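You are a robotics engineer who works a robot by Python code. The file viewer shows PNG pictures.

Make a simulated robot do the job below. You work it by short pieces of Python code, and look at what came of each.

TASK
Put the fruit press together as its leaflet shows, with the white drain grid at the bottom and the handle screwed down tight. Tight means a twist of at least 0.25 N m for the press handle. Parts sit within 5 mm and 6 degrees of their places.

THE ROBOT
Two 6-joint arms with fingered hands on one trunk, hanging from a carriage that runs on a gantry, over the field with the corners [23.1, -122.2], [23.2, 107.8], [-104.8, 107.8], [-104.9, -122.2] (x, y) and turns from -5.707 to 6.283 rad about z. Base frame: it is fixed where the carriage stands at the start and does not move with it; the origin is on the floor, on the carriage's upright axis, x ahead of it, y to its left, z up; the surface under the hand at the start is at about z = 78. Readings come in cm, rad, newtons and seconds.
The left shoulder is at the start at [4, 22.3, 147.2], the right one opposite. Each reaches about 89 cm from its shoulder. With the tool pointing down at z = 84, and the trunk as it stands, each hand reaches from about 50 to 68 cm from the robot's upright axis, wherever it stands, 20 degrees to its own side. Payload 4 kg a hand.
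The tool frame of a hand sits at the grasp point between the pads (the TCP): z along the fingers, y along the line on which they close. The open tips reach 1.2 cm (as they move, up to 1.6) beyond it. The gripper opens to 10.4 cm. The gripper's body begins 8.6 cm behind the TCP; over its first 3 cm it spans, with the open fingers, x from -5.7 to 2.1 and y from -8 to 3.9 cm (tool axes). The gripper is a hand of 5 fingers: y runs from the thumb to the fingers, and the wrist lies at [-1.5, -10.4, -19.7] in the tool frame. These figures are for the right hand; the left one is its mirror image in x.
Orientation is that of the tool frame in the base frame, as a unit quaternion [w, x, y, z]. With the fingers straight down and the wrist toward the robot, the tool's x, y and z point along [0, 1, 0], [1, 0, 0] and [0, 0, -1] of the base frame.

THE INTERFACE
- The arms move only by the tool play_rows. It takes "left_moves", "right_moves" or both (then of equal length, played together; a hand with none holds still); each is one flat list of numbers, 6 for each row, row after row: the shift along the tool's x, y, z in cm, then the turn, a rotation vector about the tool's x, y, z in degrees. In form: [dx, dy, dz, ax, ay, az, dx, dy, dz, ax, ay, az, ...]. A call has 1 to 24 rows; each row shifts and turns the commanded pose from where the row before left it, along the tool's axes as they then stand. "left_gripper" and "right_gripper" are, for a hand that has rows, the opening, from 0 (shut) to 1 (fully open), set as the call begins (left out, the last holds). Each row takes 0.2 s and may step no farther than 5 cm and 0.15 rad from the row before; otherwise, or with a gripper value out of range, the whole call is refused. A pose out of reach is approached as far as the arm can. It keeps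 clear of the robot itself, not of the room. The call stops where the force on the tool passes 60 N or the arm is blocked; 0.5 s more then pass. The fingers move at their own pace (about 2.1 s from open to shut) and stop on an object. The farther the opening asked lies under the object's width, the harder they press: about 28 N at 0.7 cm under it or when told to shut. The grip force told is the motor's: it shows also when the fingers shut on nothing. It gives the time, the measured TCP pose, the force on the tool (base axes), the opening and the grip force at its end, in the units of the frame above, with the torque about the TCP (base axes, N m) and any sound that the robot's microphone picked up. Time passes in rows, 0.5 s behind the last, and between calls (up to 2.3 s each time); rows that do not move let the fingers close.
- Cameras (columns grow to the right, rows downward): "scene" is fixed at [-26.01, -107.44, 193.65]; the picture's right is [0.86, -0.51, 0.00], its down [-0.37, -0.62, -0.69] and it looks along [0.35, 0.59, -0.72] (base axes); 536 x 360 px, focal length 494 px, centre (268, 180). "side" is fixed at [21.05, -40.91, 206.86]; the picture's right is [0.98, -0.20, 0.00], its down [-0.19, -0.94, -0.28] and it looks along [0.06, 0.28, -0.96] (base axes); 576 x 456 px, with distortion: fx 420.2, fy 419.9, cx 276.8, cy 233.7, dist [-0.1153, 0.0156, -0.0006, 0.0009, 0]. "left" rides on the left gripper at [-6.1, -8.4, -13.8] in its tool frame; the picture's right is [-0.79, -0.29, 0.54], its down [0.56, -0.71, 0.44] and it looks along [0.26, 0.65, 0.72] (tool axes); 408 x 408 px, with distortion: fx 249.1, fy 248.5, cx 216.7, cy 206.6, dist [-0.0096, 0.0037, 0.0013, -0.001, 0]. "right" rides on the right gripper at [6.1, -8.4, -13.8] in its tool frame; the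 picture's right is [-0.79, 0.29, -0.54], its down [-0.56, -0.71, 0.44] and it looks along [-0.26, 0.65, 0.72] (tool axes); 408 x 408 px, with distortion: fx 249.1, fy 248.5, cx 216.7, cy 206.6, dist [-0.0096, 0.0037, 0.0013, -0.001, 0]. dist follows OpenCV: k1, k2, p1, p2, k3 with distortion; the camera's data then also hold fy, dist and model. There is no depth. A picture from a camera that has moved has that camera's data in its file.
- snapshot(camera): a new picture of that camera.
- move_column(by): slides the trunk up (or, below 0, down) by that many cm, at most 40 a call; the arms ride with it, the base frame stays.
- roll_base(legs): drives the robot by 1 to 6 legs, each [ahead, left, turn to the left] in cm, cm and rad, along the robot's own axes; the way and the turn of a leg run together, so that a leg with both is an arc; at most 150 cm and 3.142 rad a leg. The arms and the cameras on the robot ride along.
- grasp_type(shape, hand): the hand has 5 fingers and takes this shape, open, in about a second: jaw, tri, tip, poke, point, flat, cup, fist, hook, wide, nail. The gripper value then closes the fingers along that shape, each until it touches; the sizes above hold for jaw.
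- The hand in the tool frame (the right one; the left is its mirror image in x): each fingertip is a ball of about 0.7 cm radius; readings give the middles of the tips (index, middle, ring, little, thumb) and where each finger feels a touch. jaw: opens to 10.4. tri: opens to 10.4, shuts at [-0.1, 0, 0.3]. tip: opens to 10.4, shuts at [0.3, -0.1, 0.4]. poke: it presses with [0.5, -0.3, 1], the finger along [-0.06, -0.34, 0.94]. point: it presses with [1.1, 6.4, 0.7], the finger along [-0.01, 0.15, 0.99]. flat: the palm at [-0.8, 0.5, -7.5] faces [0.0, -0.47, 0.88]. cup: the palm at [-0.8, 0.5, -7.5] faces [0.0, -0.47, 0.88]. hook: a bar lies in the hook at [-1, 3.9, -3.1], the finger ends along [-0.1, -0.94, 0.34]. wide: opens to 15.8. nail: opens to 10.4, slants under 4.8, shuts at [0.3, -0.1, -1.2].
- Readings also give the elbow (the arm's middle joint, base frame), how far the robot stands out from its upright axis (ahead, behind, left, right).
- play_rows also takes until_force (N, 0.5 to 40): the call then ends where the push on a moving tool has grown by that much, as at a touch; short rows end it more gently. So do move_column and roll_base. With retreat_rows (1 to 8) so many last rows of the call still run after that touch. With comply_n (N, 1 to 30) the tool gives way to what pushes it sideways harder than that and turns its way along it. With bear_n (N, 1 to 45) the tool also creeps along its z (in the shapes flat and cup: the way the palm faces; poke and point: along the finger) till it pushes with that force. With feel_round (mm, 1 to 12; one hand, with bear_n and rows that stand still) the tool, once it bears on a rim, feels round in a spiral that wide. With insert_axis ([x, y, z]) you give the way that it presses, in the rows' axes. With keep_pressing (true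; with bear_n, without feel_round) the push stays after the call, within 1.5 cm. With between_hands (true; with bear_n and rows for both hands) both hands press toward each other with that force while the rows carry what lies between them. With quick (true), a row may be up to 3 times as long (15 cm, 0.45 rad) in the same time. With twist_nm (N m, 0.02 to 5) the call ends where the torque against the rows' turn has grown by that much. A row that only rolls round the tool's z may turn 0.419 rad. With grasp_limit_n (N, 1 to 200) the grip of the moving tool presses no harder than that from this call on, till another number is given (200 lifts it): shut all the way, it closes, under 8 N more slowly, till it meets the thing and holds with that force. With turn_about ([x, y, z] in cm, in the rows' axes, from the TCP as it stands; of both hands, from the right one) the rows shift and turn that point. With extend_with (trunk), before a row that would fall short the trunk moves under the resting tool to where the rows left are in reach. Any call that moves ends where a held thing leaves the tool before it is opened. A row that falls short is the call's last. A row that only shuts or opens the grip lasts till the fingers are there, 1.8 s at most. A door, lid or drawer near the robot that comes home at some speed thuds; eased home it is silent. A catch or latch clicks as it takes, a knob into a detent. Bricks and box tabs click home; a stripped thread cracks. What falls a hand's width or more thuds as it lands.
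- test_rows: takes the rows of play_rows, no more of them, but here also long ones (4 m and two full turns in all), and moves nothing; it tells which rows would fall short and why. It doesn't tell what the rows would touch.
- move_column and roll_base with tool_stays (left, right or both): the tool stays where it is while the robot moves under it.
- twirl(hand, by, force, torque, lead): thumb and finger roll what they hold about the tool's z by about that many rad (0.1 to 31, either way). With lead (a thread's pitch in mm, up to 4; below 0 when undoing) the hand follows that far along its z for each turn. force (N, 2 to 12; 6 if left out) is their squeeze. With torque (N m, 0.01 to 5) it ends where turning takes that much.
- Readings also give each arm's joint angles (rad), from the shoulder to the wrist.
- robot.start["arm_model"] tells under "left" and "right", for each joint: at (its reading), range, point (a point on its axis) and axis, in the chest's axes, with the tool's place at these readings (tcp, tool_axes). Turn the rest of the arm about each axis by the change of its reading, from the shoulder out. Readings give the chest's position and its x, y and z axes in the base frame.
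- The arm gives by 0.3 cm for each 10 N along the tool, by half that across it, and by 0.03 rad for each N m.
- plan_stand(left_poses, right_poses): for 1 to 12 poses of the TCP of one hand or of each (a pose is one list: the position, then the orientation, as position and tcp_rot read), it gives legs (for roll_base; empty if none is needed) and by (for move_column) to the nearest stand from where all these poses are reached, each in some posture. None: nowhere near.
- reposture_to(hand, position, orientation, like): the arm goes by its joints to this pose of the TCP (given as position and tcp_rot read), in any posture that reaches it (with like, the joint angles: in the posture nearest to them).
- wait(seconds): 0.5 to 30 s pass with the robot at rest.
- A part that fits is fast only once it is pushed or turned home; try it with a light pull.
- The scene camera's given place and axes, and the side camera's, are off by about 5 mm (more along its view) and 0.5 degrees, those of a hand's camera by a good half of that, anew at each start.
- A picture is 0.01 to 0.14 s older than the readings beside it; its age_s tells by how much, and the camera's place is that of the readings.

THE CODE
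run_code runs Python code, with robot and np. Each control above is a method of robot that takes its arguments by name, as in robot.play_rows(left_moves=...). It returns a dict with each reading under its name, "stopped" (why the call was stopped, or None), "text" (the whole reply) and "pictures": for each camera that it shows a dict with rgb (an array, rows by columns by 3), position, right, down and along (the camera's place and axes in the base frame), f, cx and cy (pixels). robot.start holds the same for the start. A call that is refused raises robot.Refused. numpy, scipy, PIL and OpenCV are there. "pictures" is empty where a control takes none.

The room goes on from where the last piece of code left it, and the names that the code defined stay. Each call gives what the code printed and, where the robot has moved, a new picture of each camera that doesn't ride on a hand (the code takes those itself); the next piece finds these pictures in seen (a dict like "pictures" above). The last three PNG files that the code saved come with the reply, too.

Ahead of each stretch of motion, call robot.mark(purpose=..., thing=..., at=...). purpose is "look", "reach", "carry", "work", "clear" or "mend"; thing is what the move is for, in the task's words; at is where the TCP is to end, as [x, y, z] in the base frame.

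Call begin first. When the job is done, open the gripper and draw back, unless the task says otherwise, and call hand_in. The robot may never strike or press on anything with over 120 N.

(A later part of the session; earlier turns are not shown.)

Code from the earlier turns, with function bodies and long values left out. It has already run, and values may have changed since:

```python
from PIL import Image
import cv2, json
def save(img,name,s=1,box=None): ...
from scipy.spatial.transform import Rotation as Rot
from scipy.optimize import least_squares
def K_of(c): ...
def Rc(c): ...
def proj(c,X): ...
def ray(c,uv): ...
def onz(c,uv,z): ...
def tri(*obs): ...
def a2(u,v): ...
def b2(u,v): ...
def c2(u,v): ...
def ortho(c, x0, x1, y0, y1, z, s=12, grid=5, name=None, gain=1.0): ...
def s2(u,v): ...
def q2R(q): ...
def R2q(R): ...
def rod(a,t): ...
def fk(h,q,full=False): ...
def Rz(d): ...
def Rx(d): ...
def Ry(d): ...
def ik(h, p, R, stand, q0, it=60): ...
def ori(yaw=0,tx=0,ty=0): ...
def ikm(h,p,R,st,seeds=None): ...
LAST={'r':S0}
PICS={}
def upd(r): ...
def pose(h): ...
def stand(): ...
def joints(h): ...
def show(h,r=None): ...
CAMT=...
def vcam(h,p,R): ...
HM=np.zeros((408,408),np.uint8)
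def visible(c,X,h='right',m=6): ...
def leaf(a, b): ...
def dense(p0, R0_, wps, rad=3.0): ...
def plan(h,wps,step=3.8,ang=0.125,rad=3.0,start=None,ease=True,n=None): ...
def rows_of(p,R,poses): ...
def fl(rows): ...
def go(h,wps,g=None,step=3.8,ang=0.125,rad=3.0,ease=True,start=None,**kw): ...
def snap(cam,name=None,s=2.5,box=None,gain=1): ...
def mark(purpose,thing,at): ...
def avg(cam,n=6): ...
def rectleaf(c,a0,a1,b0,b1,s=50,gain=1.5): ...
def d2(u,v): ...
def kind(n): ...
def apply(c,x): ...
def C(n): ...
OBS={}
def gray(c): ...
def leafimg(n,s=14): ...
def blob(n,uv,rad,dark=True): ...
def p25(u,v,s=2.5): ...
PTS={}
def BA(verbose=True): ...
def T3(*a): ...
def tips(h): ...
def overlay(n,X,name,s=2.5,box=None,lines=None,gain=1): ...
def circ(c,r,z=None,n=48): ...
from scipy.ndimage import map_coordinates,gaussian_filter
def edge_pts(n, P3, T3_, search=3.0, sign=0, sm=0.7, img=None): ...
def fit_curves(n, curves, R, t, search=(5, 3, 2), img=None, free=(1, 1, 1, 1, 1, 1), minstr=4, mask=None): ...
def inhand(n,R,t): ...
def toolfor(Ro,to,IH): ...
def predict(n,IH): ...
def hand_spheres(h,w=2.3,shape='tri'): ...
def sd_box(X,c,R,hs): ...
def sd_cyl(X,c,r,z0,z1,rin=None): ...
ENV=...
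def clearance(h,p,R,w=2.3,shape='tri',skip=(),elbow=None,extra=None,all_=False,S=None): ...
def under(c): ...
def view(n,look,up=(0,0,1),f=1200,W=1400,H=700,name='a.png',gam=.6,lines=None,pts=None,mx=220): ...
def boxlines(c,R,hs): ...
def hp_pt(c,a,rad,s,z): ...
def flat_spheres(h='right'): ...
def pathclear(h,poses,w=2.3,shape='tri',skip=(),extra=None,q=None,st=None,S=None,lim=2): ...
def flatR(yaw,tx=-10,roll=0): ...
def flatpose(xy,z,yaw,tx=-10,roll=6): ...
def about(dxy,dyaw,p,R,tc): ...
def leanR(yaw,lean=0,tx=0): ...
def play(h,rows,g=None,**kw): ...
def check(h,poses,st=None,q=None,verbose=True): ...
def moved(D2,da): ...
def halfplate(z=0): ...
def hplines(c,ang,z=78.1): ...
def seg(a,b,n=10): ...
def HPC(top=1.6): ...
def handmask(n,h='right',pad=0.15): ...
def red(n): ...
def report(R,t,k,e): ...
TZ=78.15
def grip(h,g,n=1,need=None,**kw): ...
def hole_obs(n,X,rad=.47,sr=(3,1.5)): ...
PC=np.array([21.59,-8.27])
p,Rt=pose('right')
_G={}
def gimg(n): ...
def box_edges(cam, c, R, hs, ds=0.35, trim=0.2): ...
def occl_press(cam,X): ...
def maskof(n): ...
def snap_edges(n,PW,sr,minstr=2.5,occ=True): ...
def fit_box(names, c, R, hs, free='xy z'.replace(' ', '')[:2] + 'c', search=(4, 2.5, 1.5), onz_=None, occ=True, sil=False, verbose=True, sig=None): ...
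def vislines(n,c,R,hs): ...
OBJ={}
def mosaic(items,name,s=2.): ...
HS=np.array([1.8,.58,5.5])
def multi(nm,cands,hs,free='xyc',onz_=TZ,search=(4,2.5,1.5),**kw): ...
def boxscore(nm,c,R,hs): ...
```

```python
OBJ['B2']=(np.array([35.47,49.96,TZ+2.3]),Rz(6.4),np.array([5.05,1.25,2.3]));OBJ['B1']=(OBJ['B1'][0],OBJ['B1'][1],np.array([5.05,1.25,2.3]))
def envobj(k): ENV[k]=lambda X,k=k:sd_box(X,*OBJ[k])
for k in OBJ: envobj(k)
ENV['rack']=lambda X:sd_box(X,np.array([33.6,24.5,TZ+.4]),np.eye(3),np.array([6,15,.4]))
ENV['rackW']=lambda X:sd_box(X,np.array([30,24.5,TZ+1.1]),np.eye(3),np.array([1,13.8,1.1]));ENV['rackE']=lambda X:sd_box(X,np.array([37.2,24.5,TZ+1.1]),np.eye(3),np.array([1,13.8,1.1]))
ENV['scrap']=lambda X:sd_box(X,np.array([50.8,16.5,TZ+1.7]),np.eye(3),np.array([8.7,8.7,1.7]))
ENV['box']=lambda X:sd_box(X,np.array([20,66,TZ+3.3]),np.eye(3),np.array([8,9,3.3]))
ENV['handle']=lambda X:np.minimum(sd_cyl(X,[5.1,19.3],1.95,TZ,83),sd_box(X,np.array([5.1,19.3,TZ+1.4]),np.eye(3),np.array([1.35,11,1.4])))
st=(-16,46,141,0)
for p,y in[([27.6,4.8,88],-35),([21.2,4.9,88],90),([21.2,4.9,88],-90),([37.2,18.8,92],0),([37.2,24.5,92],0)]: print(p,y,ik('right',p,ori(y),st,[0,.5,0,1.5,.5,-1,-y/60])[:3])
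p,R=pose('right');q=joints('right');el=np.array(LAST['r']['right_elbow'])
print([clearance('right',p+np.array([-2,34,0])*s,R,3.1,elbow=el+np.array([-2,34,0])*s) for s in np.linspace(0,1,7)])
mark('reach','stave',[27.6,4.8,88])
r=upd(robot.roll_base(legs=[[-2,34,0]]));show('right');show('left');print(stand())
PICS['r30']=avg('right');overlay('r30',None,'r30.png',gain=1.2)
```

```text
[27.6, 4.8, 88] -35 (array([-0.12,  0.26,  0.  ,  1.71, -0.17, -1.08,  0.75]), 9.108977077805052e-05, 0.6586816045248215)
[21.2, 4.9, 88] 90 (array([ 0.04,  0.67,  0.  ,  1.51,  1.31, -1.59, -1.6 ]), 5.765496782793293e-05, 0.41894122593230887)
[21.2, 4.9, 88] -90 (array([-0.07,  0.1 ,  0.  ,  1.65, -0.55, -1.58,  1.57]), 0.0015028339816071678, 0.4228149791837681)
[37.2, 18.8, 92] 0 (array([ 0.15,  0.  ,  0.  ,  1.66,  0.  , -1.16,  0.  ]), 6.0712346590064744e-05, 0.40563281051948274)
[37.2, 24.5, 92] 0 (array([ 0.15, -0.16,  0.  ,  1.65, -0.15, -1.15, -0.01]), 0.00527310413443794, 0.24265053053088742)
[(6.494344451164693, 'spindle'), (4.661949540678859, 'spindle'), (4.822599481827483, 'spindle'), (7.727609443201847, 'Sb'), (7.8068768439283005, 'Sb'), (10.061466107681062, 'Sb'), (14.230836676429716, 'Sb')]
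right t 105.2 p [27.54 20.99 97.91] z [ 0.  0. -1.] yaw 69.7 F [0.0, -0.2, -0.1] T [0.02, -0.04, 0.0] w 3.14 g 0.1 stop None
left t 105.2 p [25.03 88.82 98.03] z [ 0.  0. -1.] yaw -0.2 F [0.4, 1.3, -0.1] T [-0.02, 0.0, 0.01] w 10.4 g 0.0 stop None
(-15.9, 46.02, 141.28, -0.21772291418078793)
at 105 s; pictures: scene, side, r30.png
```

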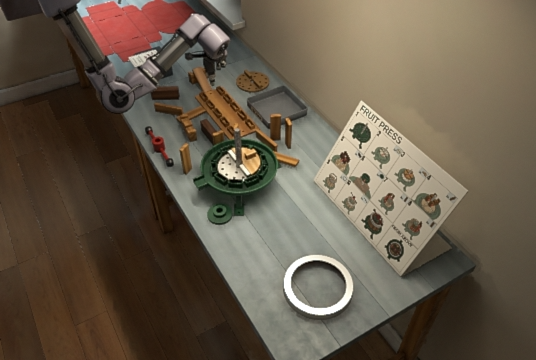

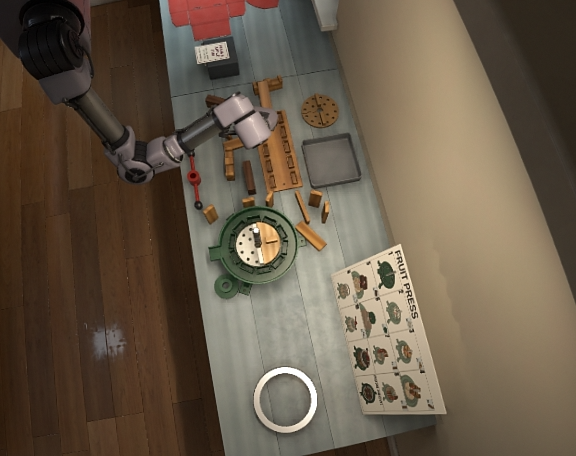

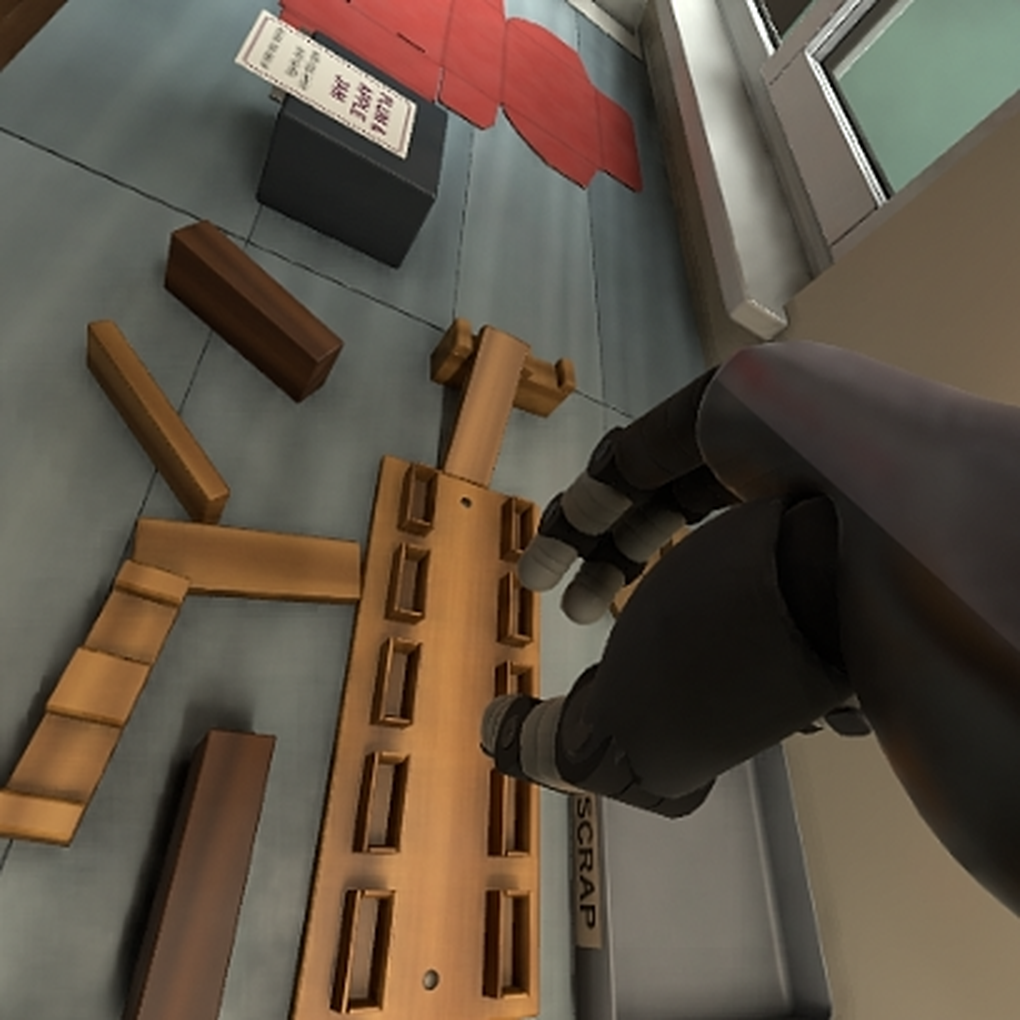

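```python
def standing_grasp(k,yaw_hint,z=87.9):
    c,R,hs=OBJ[k];a=np.degrees(np.arctan2(R[1,0],R[0,0]))+90;a=(a-yaw_hint+90)%180-90+yaw_hint
    Rt=ori(a);return np.r_[c[:2],z]+Rt@[.15,0,0],Rt
g,Rg=standing_grasp('Sb',-35)
wps=[(g+[0,2,6],ori(-20)),(g+[0,0,3.3],Rg)]
rows,poses=plan('right',wps,rad=1.5);check('right',poses);pathclear('right',poses,3.3)
r=play('right',rows,g=.33)
PICS['r31']=avg('right',3)
OBJ['Sb']=fit_box(['r31','r29','r21','r10'],*OBJ['Sb'],'xyc',(3,2,1.5),TZ);OBJ['Sa']=fit_box(['r31','r29','r27','r28'],*OBJ['Sa'],'xyc',(3,2,1.5),TZ)
mosaic([('r31',(0,0,408,408))],'b.png',2.5)
ortho(C('r30'),26,41,8,41,80.3,40,1,'a.png',1.3);
```

```text
n 17 err 0.01 margin 0.37 maxstep 0.11 min|q5| 1.17 elbow 1.80 q [-0.12  0.27  0.    1.8  -0.14 -1.17  0.73]
clear {'Sb': (1.62, 'sph16', 'row16')}
right t 109.7 p [27.7   4.82 91.24] z [-0.  0. -1.] yaw -34.6 F [-0.8, 0.2, 0.6] T [-0.02, -0.01, 0.02] w 3.4 g 0.0 stop None
c [27.56  4.77 83.65] yaw 55.6 size [ 3.6   1.16 11.  ] n 300 med 0.37
c [21.15  4.88 83.65] yaw 0.9 size [ 3.6   1.16 11.  ] n 228 med 0.34
at 110 s; pictures: scene, side, b.png, a.png
```

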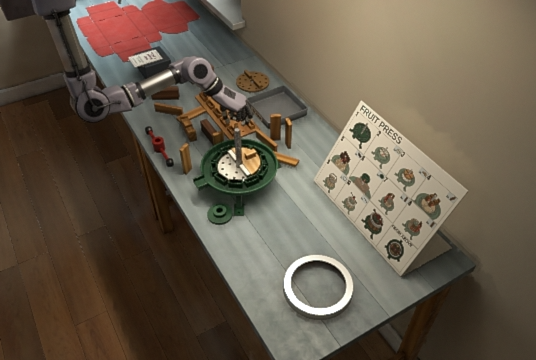

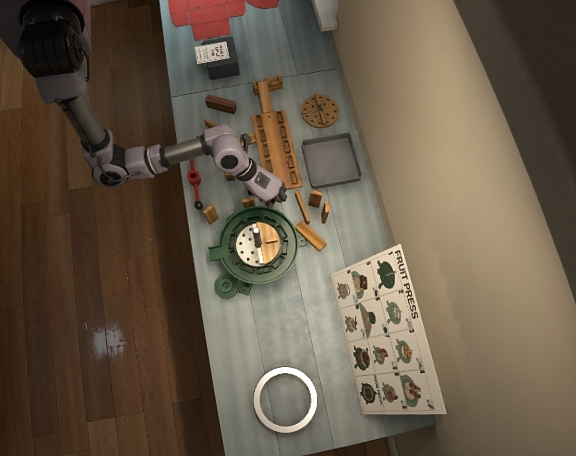

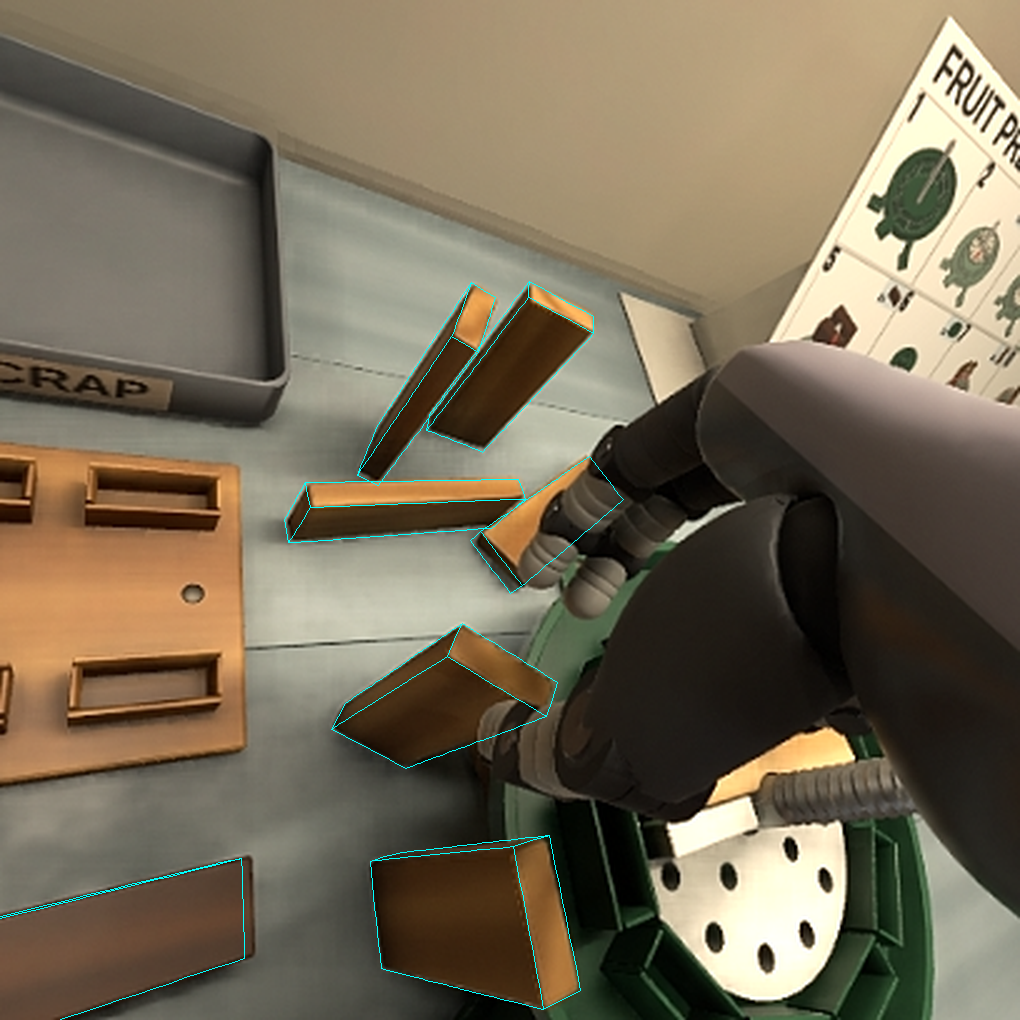

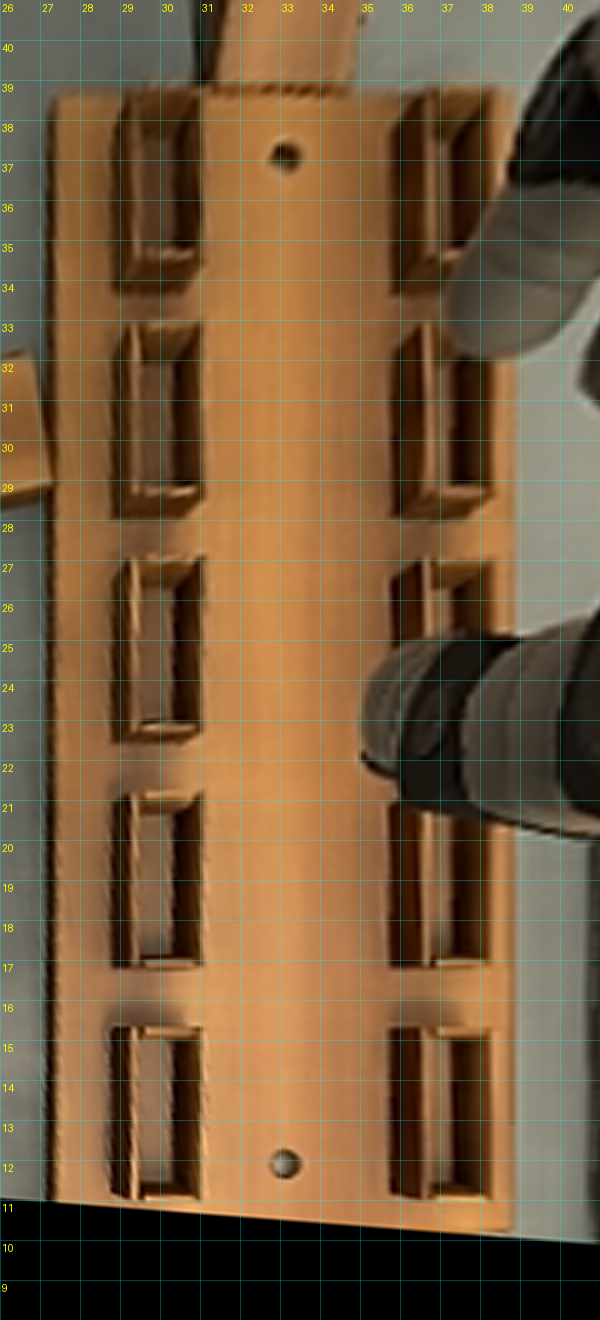

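```python
g,Rg=standing_grasp('Sb',-35)
r=go('right',[(g,Rg)],step=1.2)
r=grip('right',0,n=3,need=12,grasp_limit_n=16)
assert .5<r['right_width']<1.4
def hold(h,k):
    p,Rt=pose(h);c,R,hs=OBJ[k];ENV.pop(k,None);return (Rt.T@R,Rt.T@(c-p))
IH=hold('right','Sb');snap('right','r32')
for nm,a,b in[('NE',(88,465),(530,890)),('SE',(222,478),(530,992)),('SW',(221,517),(497,995)),('NW',(85,505),(500,889)),('hole',(192,593),(430,979))]: print(nm,T3(('r31',p25(*a)),('r30',p25(*b))))
save(PICS['r31']['rgb']*1.4,'a.png',9,(0,170,110,300));save(np.clip(PICS['r31']['rgb']*1.4,0,255),'a.png',9,(0,170,110,300));save(np.clip(PICS['r30']['rgb']*1.4,0,255),'b.png',9,(120,290,230,408))
```

```text
n 5 err 0.01 margin 0.65 maxstep 0.03 min|q5| 1.07 elbow 1.70 q [-0.12  0.25  0.    1.7  -0.17 -1.07  0.74]
right t 110.9 p [27.53  5.12 87.94] z [-0.  0. -1.] yaw -34.6 F [-1.4, 0.5, 0.7] T [0.02, -0.02, 0.02] w 3.4 g 0.1 stop None
right t 113.0 p [27.54  5.1  87.99] z [-0.  0. -1.] yaw -34.6 F [0.8, -1.0, 0.4] T [-0.02, 0.0, -0.01] w 0.58 g 15.8 stop None
    right_touch: [[0.77, 0.69, 0.45], [-1.0, 0.64, 0.39], -, -, [-0.05, -0.71, 0.25]]
NE (array([39.27, 15.37, 78.69]), [0.02614637691102123, 0.02614637691102805])
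SE (array([36.86, 11.38, 82.73]), [0.10372791794845873, 0.10372791794844989])
SW (array([35.86, 11.23, 81.53]), [0.09261783079719449, 0.0926178307971932])
NW (array([38.25, 15.41, 77.22]), [0.0048289790288664975, 0.004828979028870184])
hole (array([34.2 , 11.67, 77.84]), [0.020207946264146966, 0.02020794626415028])
at 113 s; pictures: scene, side, r32.png, a.png, b.png
```

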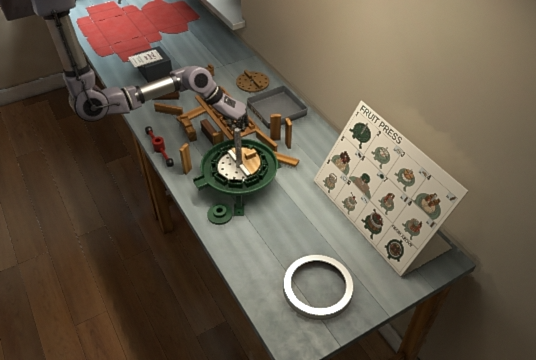

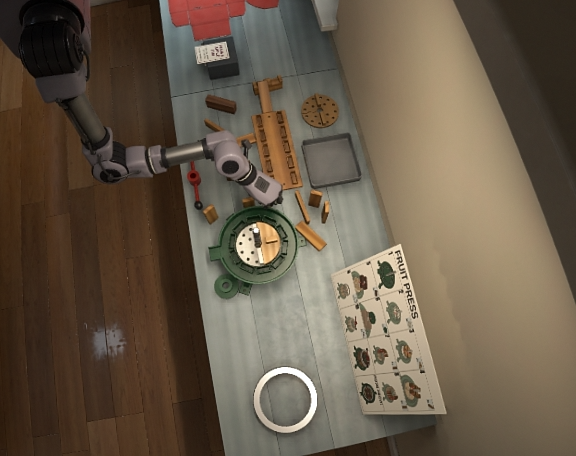

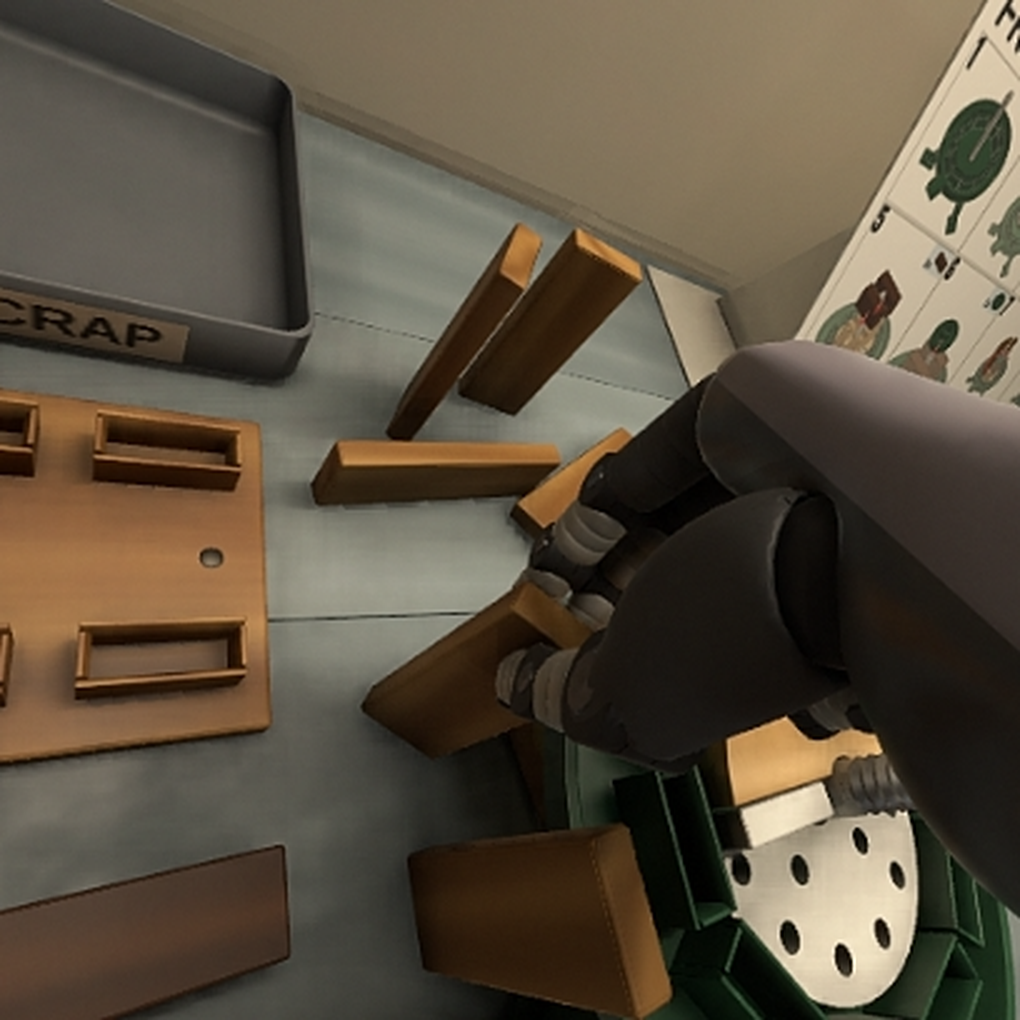

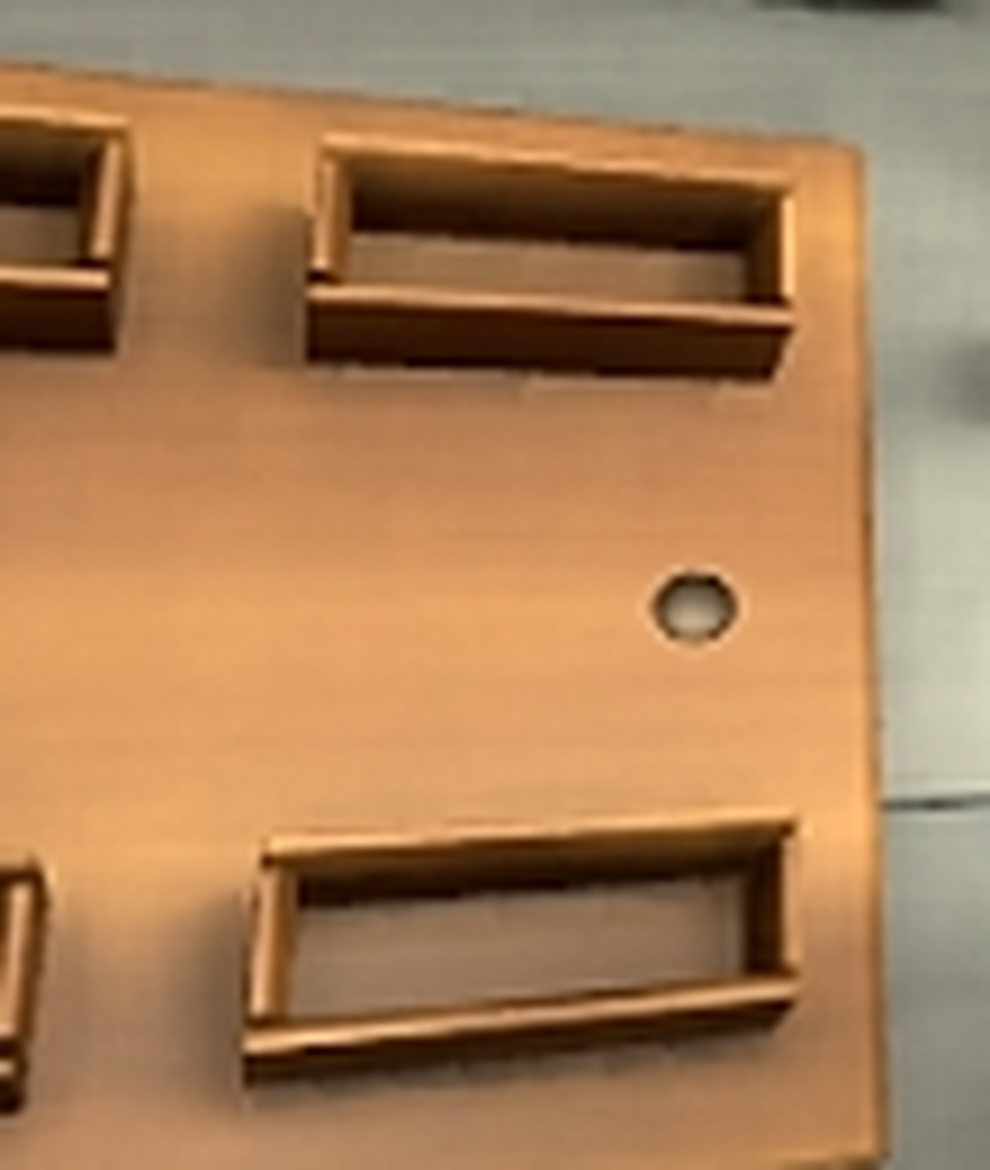

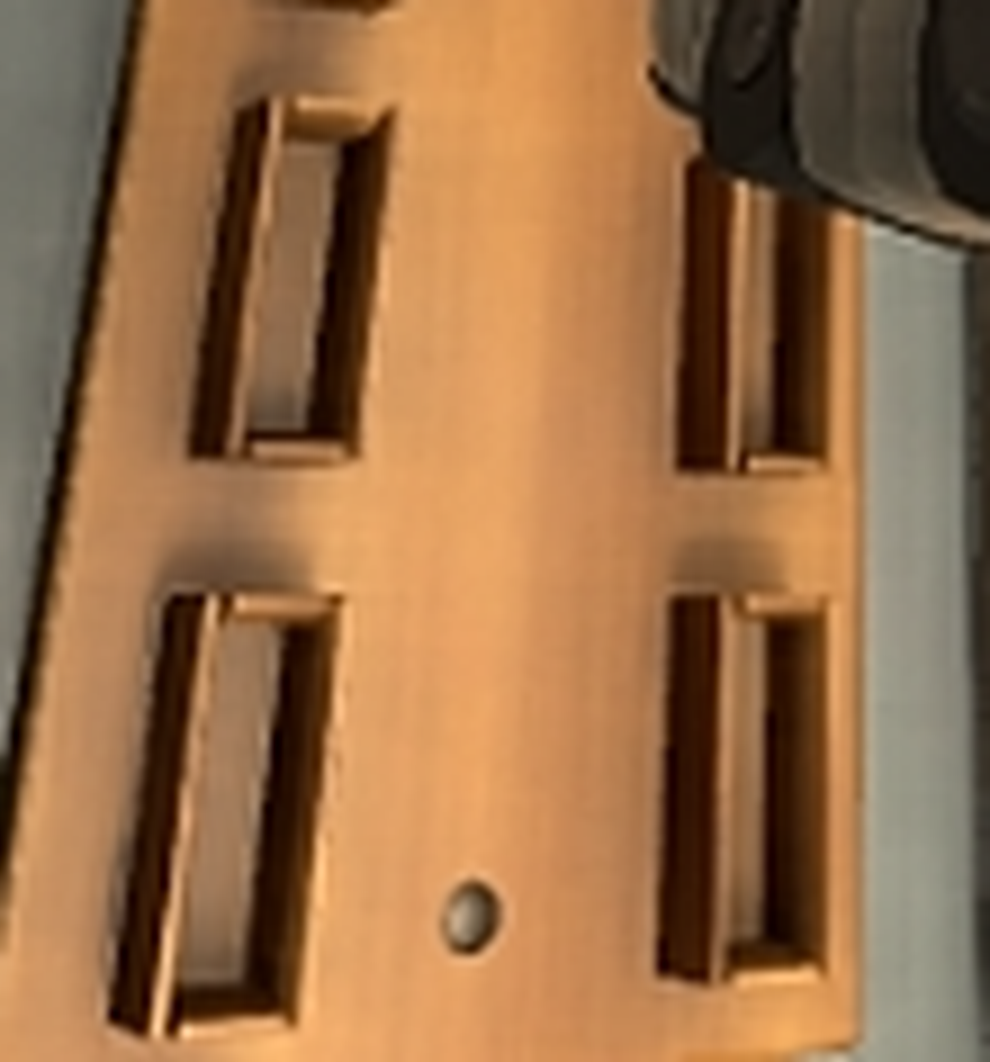

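```python
rr=robot.snapshot(camera='right');print(rr.keys())
Ms=[]
for n,c in PICS.items():
    if 'tp' in c:
        m=c['tR'].T@(c['position']-c['tp']);A=Rc(c)@c['tR'];U_,_,V_=np.linalg.svd(CAMT[kind(n)][1]);rv=np.degrees(Rot.from_matrix(A@(U_@V_).T).as_rotvec());print(n,m,rv,end=' | ')
        if kind(n)=='right': Ms.append(np.r_[m,rv])
print(np.median(Ms,0),np.std(Ms,0))
OBS['rh2']={'r30':blob('r30',p25(430,979),6),'r31':blob('r31',p25(192,593),6),'r32':blob('r32',p25(210,557),6),'r29':blob('r29',p25(448,402),4),'r7':blob('r7',p25(72,402),4),'SD':blob('SD',a2(570,720),2.5),'SC':blob('SC',c2(679,489),2.5)}
OBS['rh1'].update({'r30':blob('r30',p25(466,502),4),'r29':blob('r29',p25(471,193),3),'l2':blob('l2',p25(978,460),5)})
for i in range(11):
    k='bh%d'%i
    if k in OBS: OBS[k]['l2']=blob('l2',proj(C('l2'),PTS[k])[0],4)
BA();print(PTS['rh1'],PTS['rh2'])
```

```text
dict_keys(['stopped', 'text', 'taken', 'pictures'])
l1 [ -6.13  -8.35 -13.81] [ 0.07  0.02 -0.14] | r1 [  6.02  -8.42 -13.9 ] [-0.1   0.04  0.24] | r2 [  6.15  -8.18 -13.82] [ 0.17 -0.09  0.22] | r3 [  6.2   -8.23 -13.7 ] [ 0.06 -0.1   0.1 ] | r4 [  6.09  -8.36 -13.72] [-0.02 -0.07  0.11] | r5 [  6.1   -8.34 -13.73] [ 0.11 -0.09  0.16] | r6a [  6.02  -8.41 -13.7 ] [0.1  0.04 0.14] | r6 [  5.98  -8.54 -13.72] [-0.02  0.16  0.11] | r7 [  6.14  -8.49 -13.74] [-0.09 -0.13  0.02] | r8 [  6.24  -8.36 -13.78] [-0.02 -0.01 -0.07] | r9 [  6.08  -8.34 -13.82] [ 0.05 -0.04  0.06] | r10 [  6.01  -8.43 -13.77] [-0.16 -0.    0.05] | r10b [  6.01  -8.43 -13.77] [-0.16 -0.    0.05] | r11 [  5.98  -8.51 -13.62] [-0.05 -0.18 -0.03] | r12 [  5.94  -8.26 -13.79] [ 0.16 -0.08  0.13] | r13 [  6.18  -8.52 -13.83] [ 0.03 -0.    0.16] | r14 [  5.95  -8.33 -13.84] [ 0.1  -0.04 -0.24] | r15 [  5.94  -8.41 -13.63] [-0.02 -0.14  0.08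] | r16 [  6.07  -8.37 -13.84] [-0.13 -0.16  0.04] | r17 [  6.07  -8.34 -13.88] [ 0.08 -0.07  0.14] | r18 [  6.13  -8.5  -13.86] [ 0.11 -0.06  0.12] | r19 [  6.05  -8.39 -13.79] [ 0.01 -0.06  0.19] | r20 [  5.95  -8.38 -13.77] [ 0.02 -0.16  0.06] | r21 [  6.24  -8.34 -13.69] [-0.14 -0.15 -0.04] | r22 [  6.11  -8.38 -13.82] [0.09 0.08 0.17] | r23 [  6.07  -8.36 -13.76] [ 0.07 -0.08  0.13] | r24 [  5.99  -8.46 -13.6 ] [ 0.07 -0.05  0.05] | r25 [  6.08  -8.42 -13.83] [-0.04 -0.02  0.02] | r26 [  6.04  -8.48 -13.73] [-0.02 -0.09  0.09] | r27 [  6.2   -8.33 -13.76] [ 0.08 -0.18  0.19] | r28 [  5.99  -8.4  -13.81] [ 0.03 -0.11  0.05] | r29 [  6.01  -8.42 -13.64] [-0.13  0.09  0.  ] | l2 [ -6.32  -8.37 -13.84] [-0.01  0.07 -0.1 ] | r30 [  6.14  -8.37 -13.88] [-0.01 -0.06 -0.01] | r31 [  6.2   -8.38 -13.9 ] [ 0.11 -0.09  0.1 ] | r32 [  6.01  -8.27 -13.71] [ 0.11 -0.08  0.12] | [  6.07  -8.38 -13.77   0.03  -0.07   0.1 ] [0.09 0.08 0.08 0.09 0.08 0.09]
side [0.18 0.03 0.06] [-0.14  0.07 -0.11] sd [0.1  0.14 0.08] [0.32 0.23 0.14]
scene [-0.02  0.17 -0.22] [ 0.31  0.17 -0.67] sd [0.12 0.12 0.09] [0.32 0.31 0.2 ]
left [-0.01 -0.14 -0.03] [ 0.06  0.32 -0.27] sd [0.18 0.22 0.17] [0.15 0.15 0.19]
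right [ 0.04 -0.03  0.12] [-0.19  0.05 -0.1 ] sd [0.07 0.07 0.06] [0.04 0.05 0.06]
{'L0': 0.11, 'R0': 0.06, 'SC': 0.12, 'SD': 0.19, 'l1': 0.17, 'l2': 0.1, 'r1': 0.11, 'r10': 0.21, 'r13': 0.07, 'r14': 0.06, 'r15': 0.47, 'r17': 0.07, 'r18': 0.02, 'r19': 0.08, 'r2': 0.04, 'r21': 0.1, 'r22': 0.08, 'r24': 0.1, 'r25': 0.15, 'r26': 0.1, 'r29': 0.2, 'r3': 0.05, 'r30': 0.05, 'r31': 0.14, 'r32': 0.17, 'r4': 0.04, 'r5': 0.02, 'r7': 0.14, 'r8': 0.07, 'r9': 0.06}
bad []
[33.67 37.87 79.2 ] [33.64 11.76 79.31]
at 113 s; pictures: none, as the robot has not moved
```

```python
Mm=np.mean(Ms,0);MOUNT={}
for h,sg in(('right',1),('left',-1)):
    U_,_,V_=np.linalg.svd(CAMT['right'][1]);A=Rot.from_rotvec(np.radians(Mm[3:])).as_matrix()@U_@V_;m=Mm[:3].copy()
    if h=='left': A=np.diag([-1,1,1])@A@np.diag([-1,1,1]);m[0]*=-1
    MOUNT[h]=(m,A)
def tool_from_cam(h,c):
    m,A=MOUNT[h];U_,_,V_=np.linalg.svd(Rc(c));R=(A.T@U_@V_).T;return np.array(c['position'])-R@m,R
_PC={}
def pose(h):
    if _PC.get(h,(None,))[0] is not LAST['r']: _PC[h]=(LAST['r'],tool_from_cam(h,robot.snapshot(camera=h)['pictures'][h]))
    p,R=_PC[h][1];return p.copy(),R.copy()
for n,c in PICS.items():
    if 'tp' in c: c['tp'],c['tR']=tool_from_cam(kind(n),c)
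for h in('left','right'): print(pose(h)[0],LAST['r'][h+'_position'],np.degrees(Rot.from_matrix(pose(h)[1].T@q2R(LAST['r'][h+'_tcp_rot'])).as_rotvec()))
def show(h,r=None):
    r=r or LAST['r'];p,R=pose(h)
    print(h,'t',r['time_s'],'p',p,'z',R[:,2],'yaw %.1f'%np.degrees(np.arctan2(R[1,1],R[0,1])),'F',r[h+'_contact_force'],'T',r[h+'_torque'],'w',r[h+'_width'],'g',r[h+'_gripper_force'],'stop',(r['stopped'] or '')[:70])
    for ln in r['text'].split('\n'):
        if any(k in ln for k in (h+'_touch','sound','heard','feel','felt','short')): print('   ',ln)
RK={(s,i):np.array([33.655+(3.61 if s=='E' else -3.61),24.8+5.8*(i-2)]) for s in'EW' for i in range(5)};RKZ=80.4
def rect(c,a,w,t,z): return np.array([[-w,-t,0],[w,-t,0],[w,t,0],[-w,t,0],[-w,-t,0]])/2@Rz(a).T+np.r_[c[:2],z]
def fit_held(n,IH,hs=HS,free='xyzabc',search=(4,2.5,1.5),sig=None,occ=True):
    R,c=predict(n,IH);sig=sig or [dict(x=.15,y=.15,z=.1,a=.05,b=.05,c=.05)[k] for k in free]
    o=fit_box([n],c,R,hs,free,search,None,occ,verbose=False,sig=sig);c,R,hs=o
    print('held: centre',c,'axis z',R[:,2],'foot',c-R[:,2]*hs[2],'yaw %.1f'%np.degrees(np.arctan2(R[1,0],R[0,0])));return inhand(n,R,c),o
IH=hold('right','Sb');IH,o=fit_held('r32',IH)
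def stave_at(xy,a,zfoot,IH):
    p,Rt=pose(HAND);cur=Rt@IH[0];return toolfor(Rz(a),np.r_[xy[:2],zfoot+5.5],IH)
HAND='right';S=RK['E',1]
p,Rt=pose('right');wps=[(p+[.3,.5,3],Rt),stave_at([33,12],75,82.5,IH),stave_at(S,90,81.4,IH)]
mark('carry','stave',stave_at(S,90,79.2,IH)[0])
rows,poses=plan('right',wps,rad=1.5,step=3);check('right',poses);pathclear('right',poses,1)
r=play('right',rows)
snap('right','r33');IH,o=fit_held('r33',IH)
overlay('r33',None,'a.png',5,(60,150,280,370),vislines('r33',*o)+[rect(v,90,4.3,1.8,RKZ) for v in RK.values()],1.4)
```

```text
[25.09 88.59 98.04] [25.04, 88.85, 98.03] [-0.11  0.07 -0.1 ]
[27.57  4.98 87.93] [27.54, 5.1, 87.99] [-0.08  0.07 -0.03]
held: centre [27.56  4.47 82.88] axis z [ 0.02 -0.04  1.  ] foot [27.45  4.68 77.38] yaw 50.2
n 9 err 0.00 margin 0.40 maxstep 0.14 min|q5| 1.12 elbow 1.69 q [ 0.11 -0.    0.    1.69  0.05 -1.12 -0.11]
clear {}
right t 115.3 p [36.78 19.65 91.69] z [ 0.04 -0.02 -1.  ] yaw 5.2 F [-0.1, 0.0, 0.4] T [0.01, 0.0, 0.01] w 0.49 g 15.9 stop 
    right_touch: [[0.7, 0.68, 0.42], [-0.98, 0.47, 0.38], -, -, [-0.04, -0.58, 0.26]]
held: centre [37.35 19.16 86.6 ] axis z [-0.01 -0.01  1.  ] foot [37.42 19.24 81.1 ] yaw 90.7
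at 115 s; pictures: scene, side, r33.png, a.png
```

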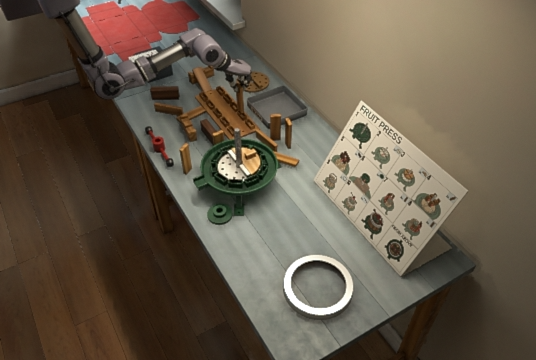

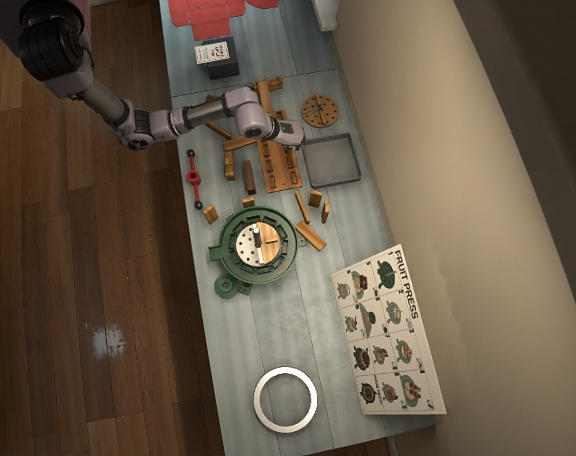

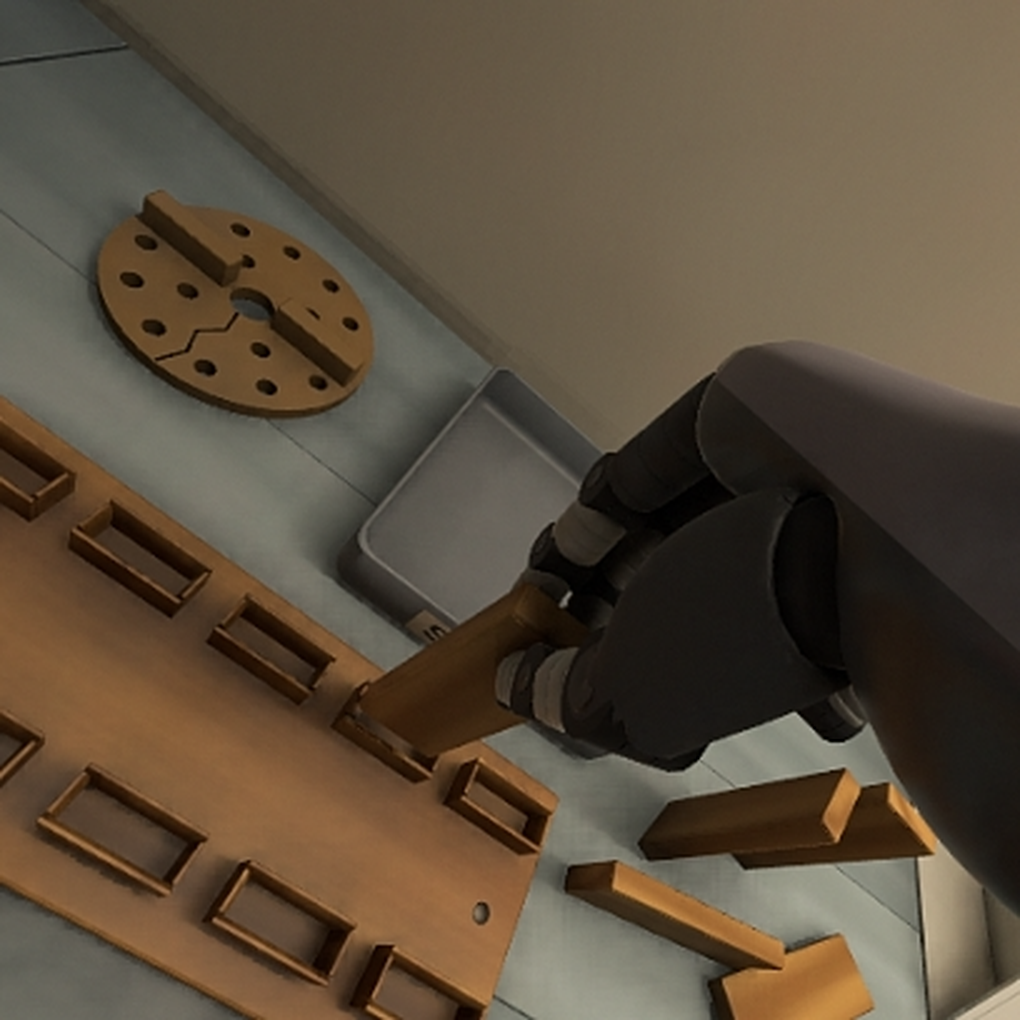

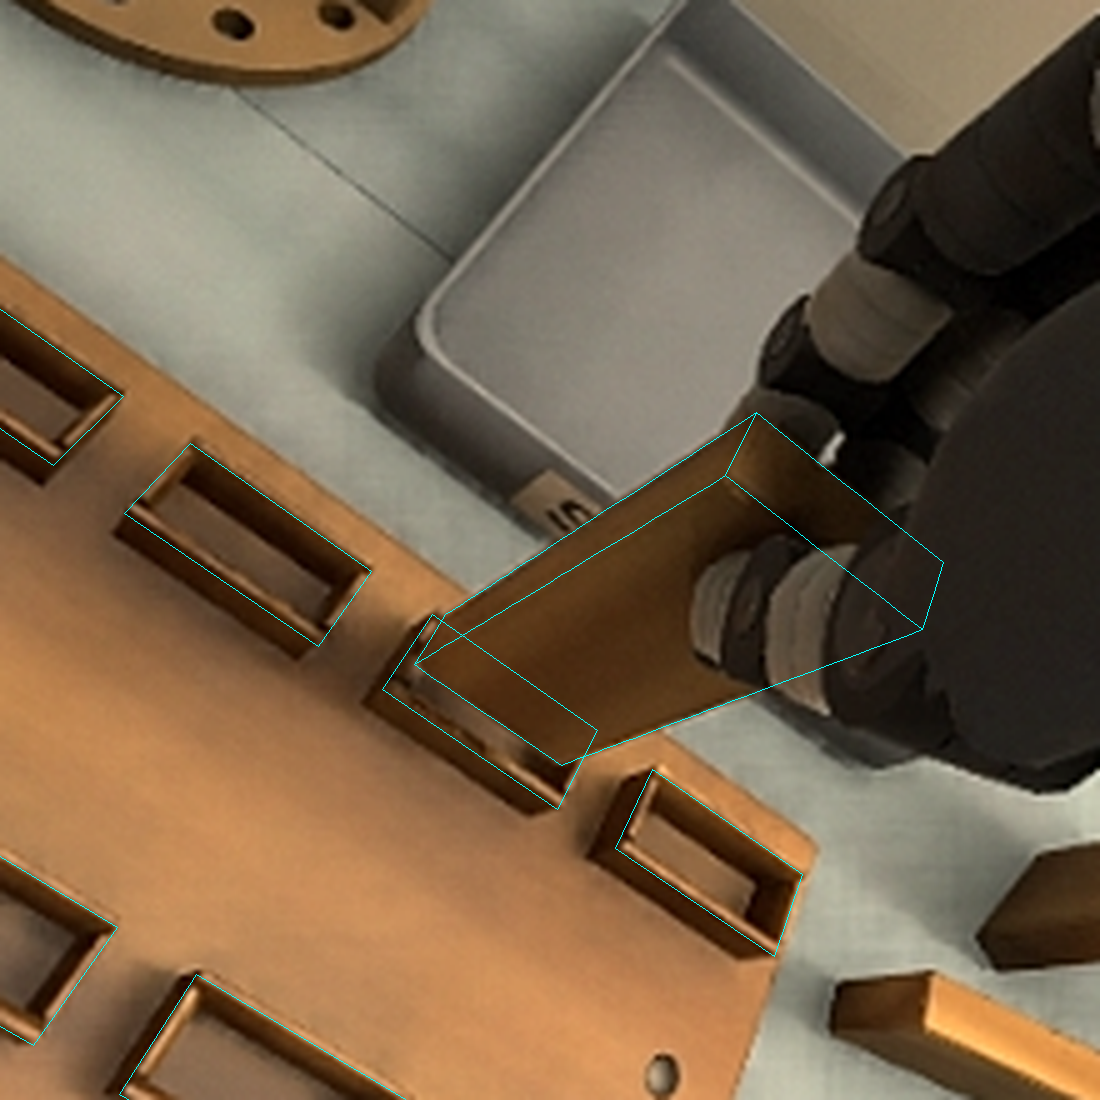

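```python
p,Rt=PICS['r32']['tp'],PICS['r32']['tR'];c,R,hs=OBJ['Sb'];IH0=(Rt.T@R,Rt.T@(c-p));print(IH0[1])
def stave_fit(n,IH0,hs=np.array([1.77,.56,5.48]),search=(4,2.5,1.5),sg=(.12,.06,.03,.04,.04,.05),sil=False,occ=True,verbose=True):
    # pose in hand: shifts along tool axes, turns about the grasp point
    c=PICS[n];tp,tR=c['tp'],c['tR'];cam=C(n);x=np.zeros(6)
    def mk(x):
        Q=Rot.from_rotvec(x[3:]).as_matrix();g=np.array([0,0,.35]);return Q@IH0[0],Q@(IH0[1]-g)+g+x[:3]
    def world(x): a,b=mk(x);return tp+tR@b,tR@a
    for sr in search:
        c_,R_=world(x);D=[]
        for Pu,s_ in box_edges(cam['position'],c_,R_,hs,.25):
            if sil and not s_: continue
            ok,U_,N_=snap_edges(n,c_+(Pu*hs)@R_.T,sr,2.,occ);w=(1 if s_ else .4)/np.sqrt(max(ok.sum(),4))*2
            if ok.any(): D.append((Pu[ok],U_[ok],N_[ok],np.full(ok.sum(),w)))
        Pu,U_,N_,W_=[np.concatenate([d[i] for d in D]) for i in range(4)]
        def f(x):
            c1,R1=world(x);e=((proj(cam,c1+(Pu*hs)@R1.T)-U_)*N_).sum(1)/.5;return np.r_[W_*np.sign(e)*np.sqrt(np.log1p(e*e)),x/np.array(sg)]
        x=least_squares(f,x+1e-5).x
    c_,R_=world(x)
    if verbose: print('in hand dx',x[:3],'deg',np.degrees(x[3:]),'| axis',R_[:,2],'foot',c_-R_[:,2]*5.5,'yaw %.1f'%np.degrees(np.arctan2(R_[1,0],R_[0,0])))
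    return mk(x),(c_,R_,hs)
IH,o=stave_fit('r32',IH0);overlay('r32',None,'b.png',7,(130,210,260,320),vislines('r32',*o),1.8)
IH,o=stave_fit('r33',IH0);overlay('r33',None,'a.png',7,(120,210,260,330),vislines('r33',*o),1.8)
```

```text
[-0.18  0.13  4.28]
in hand dx [-0.06 -0.06  0.01] deg [1.55 0.66 2.82] | axis [ 0.02 -0.03  1.  ] foot [27.33  5.   78.14] yaw 52.7
in hand dx [-0.11 -0.06  0.01] deg [1.47 1.57 2.21] | axis [-0.02 -0.01  1.  ] foot [37.05 19.46 81.91] yaw 93.1
at 115 s; pictures: b.png, a.png
```

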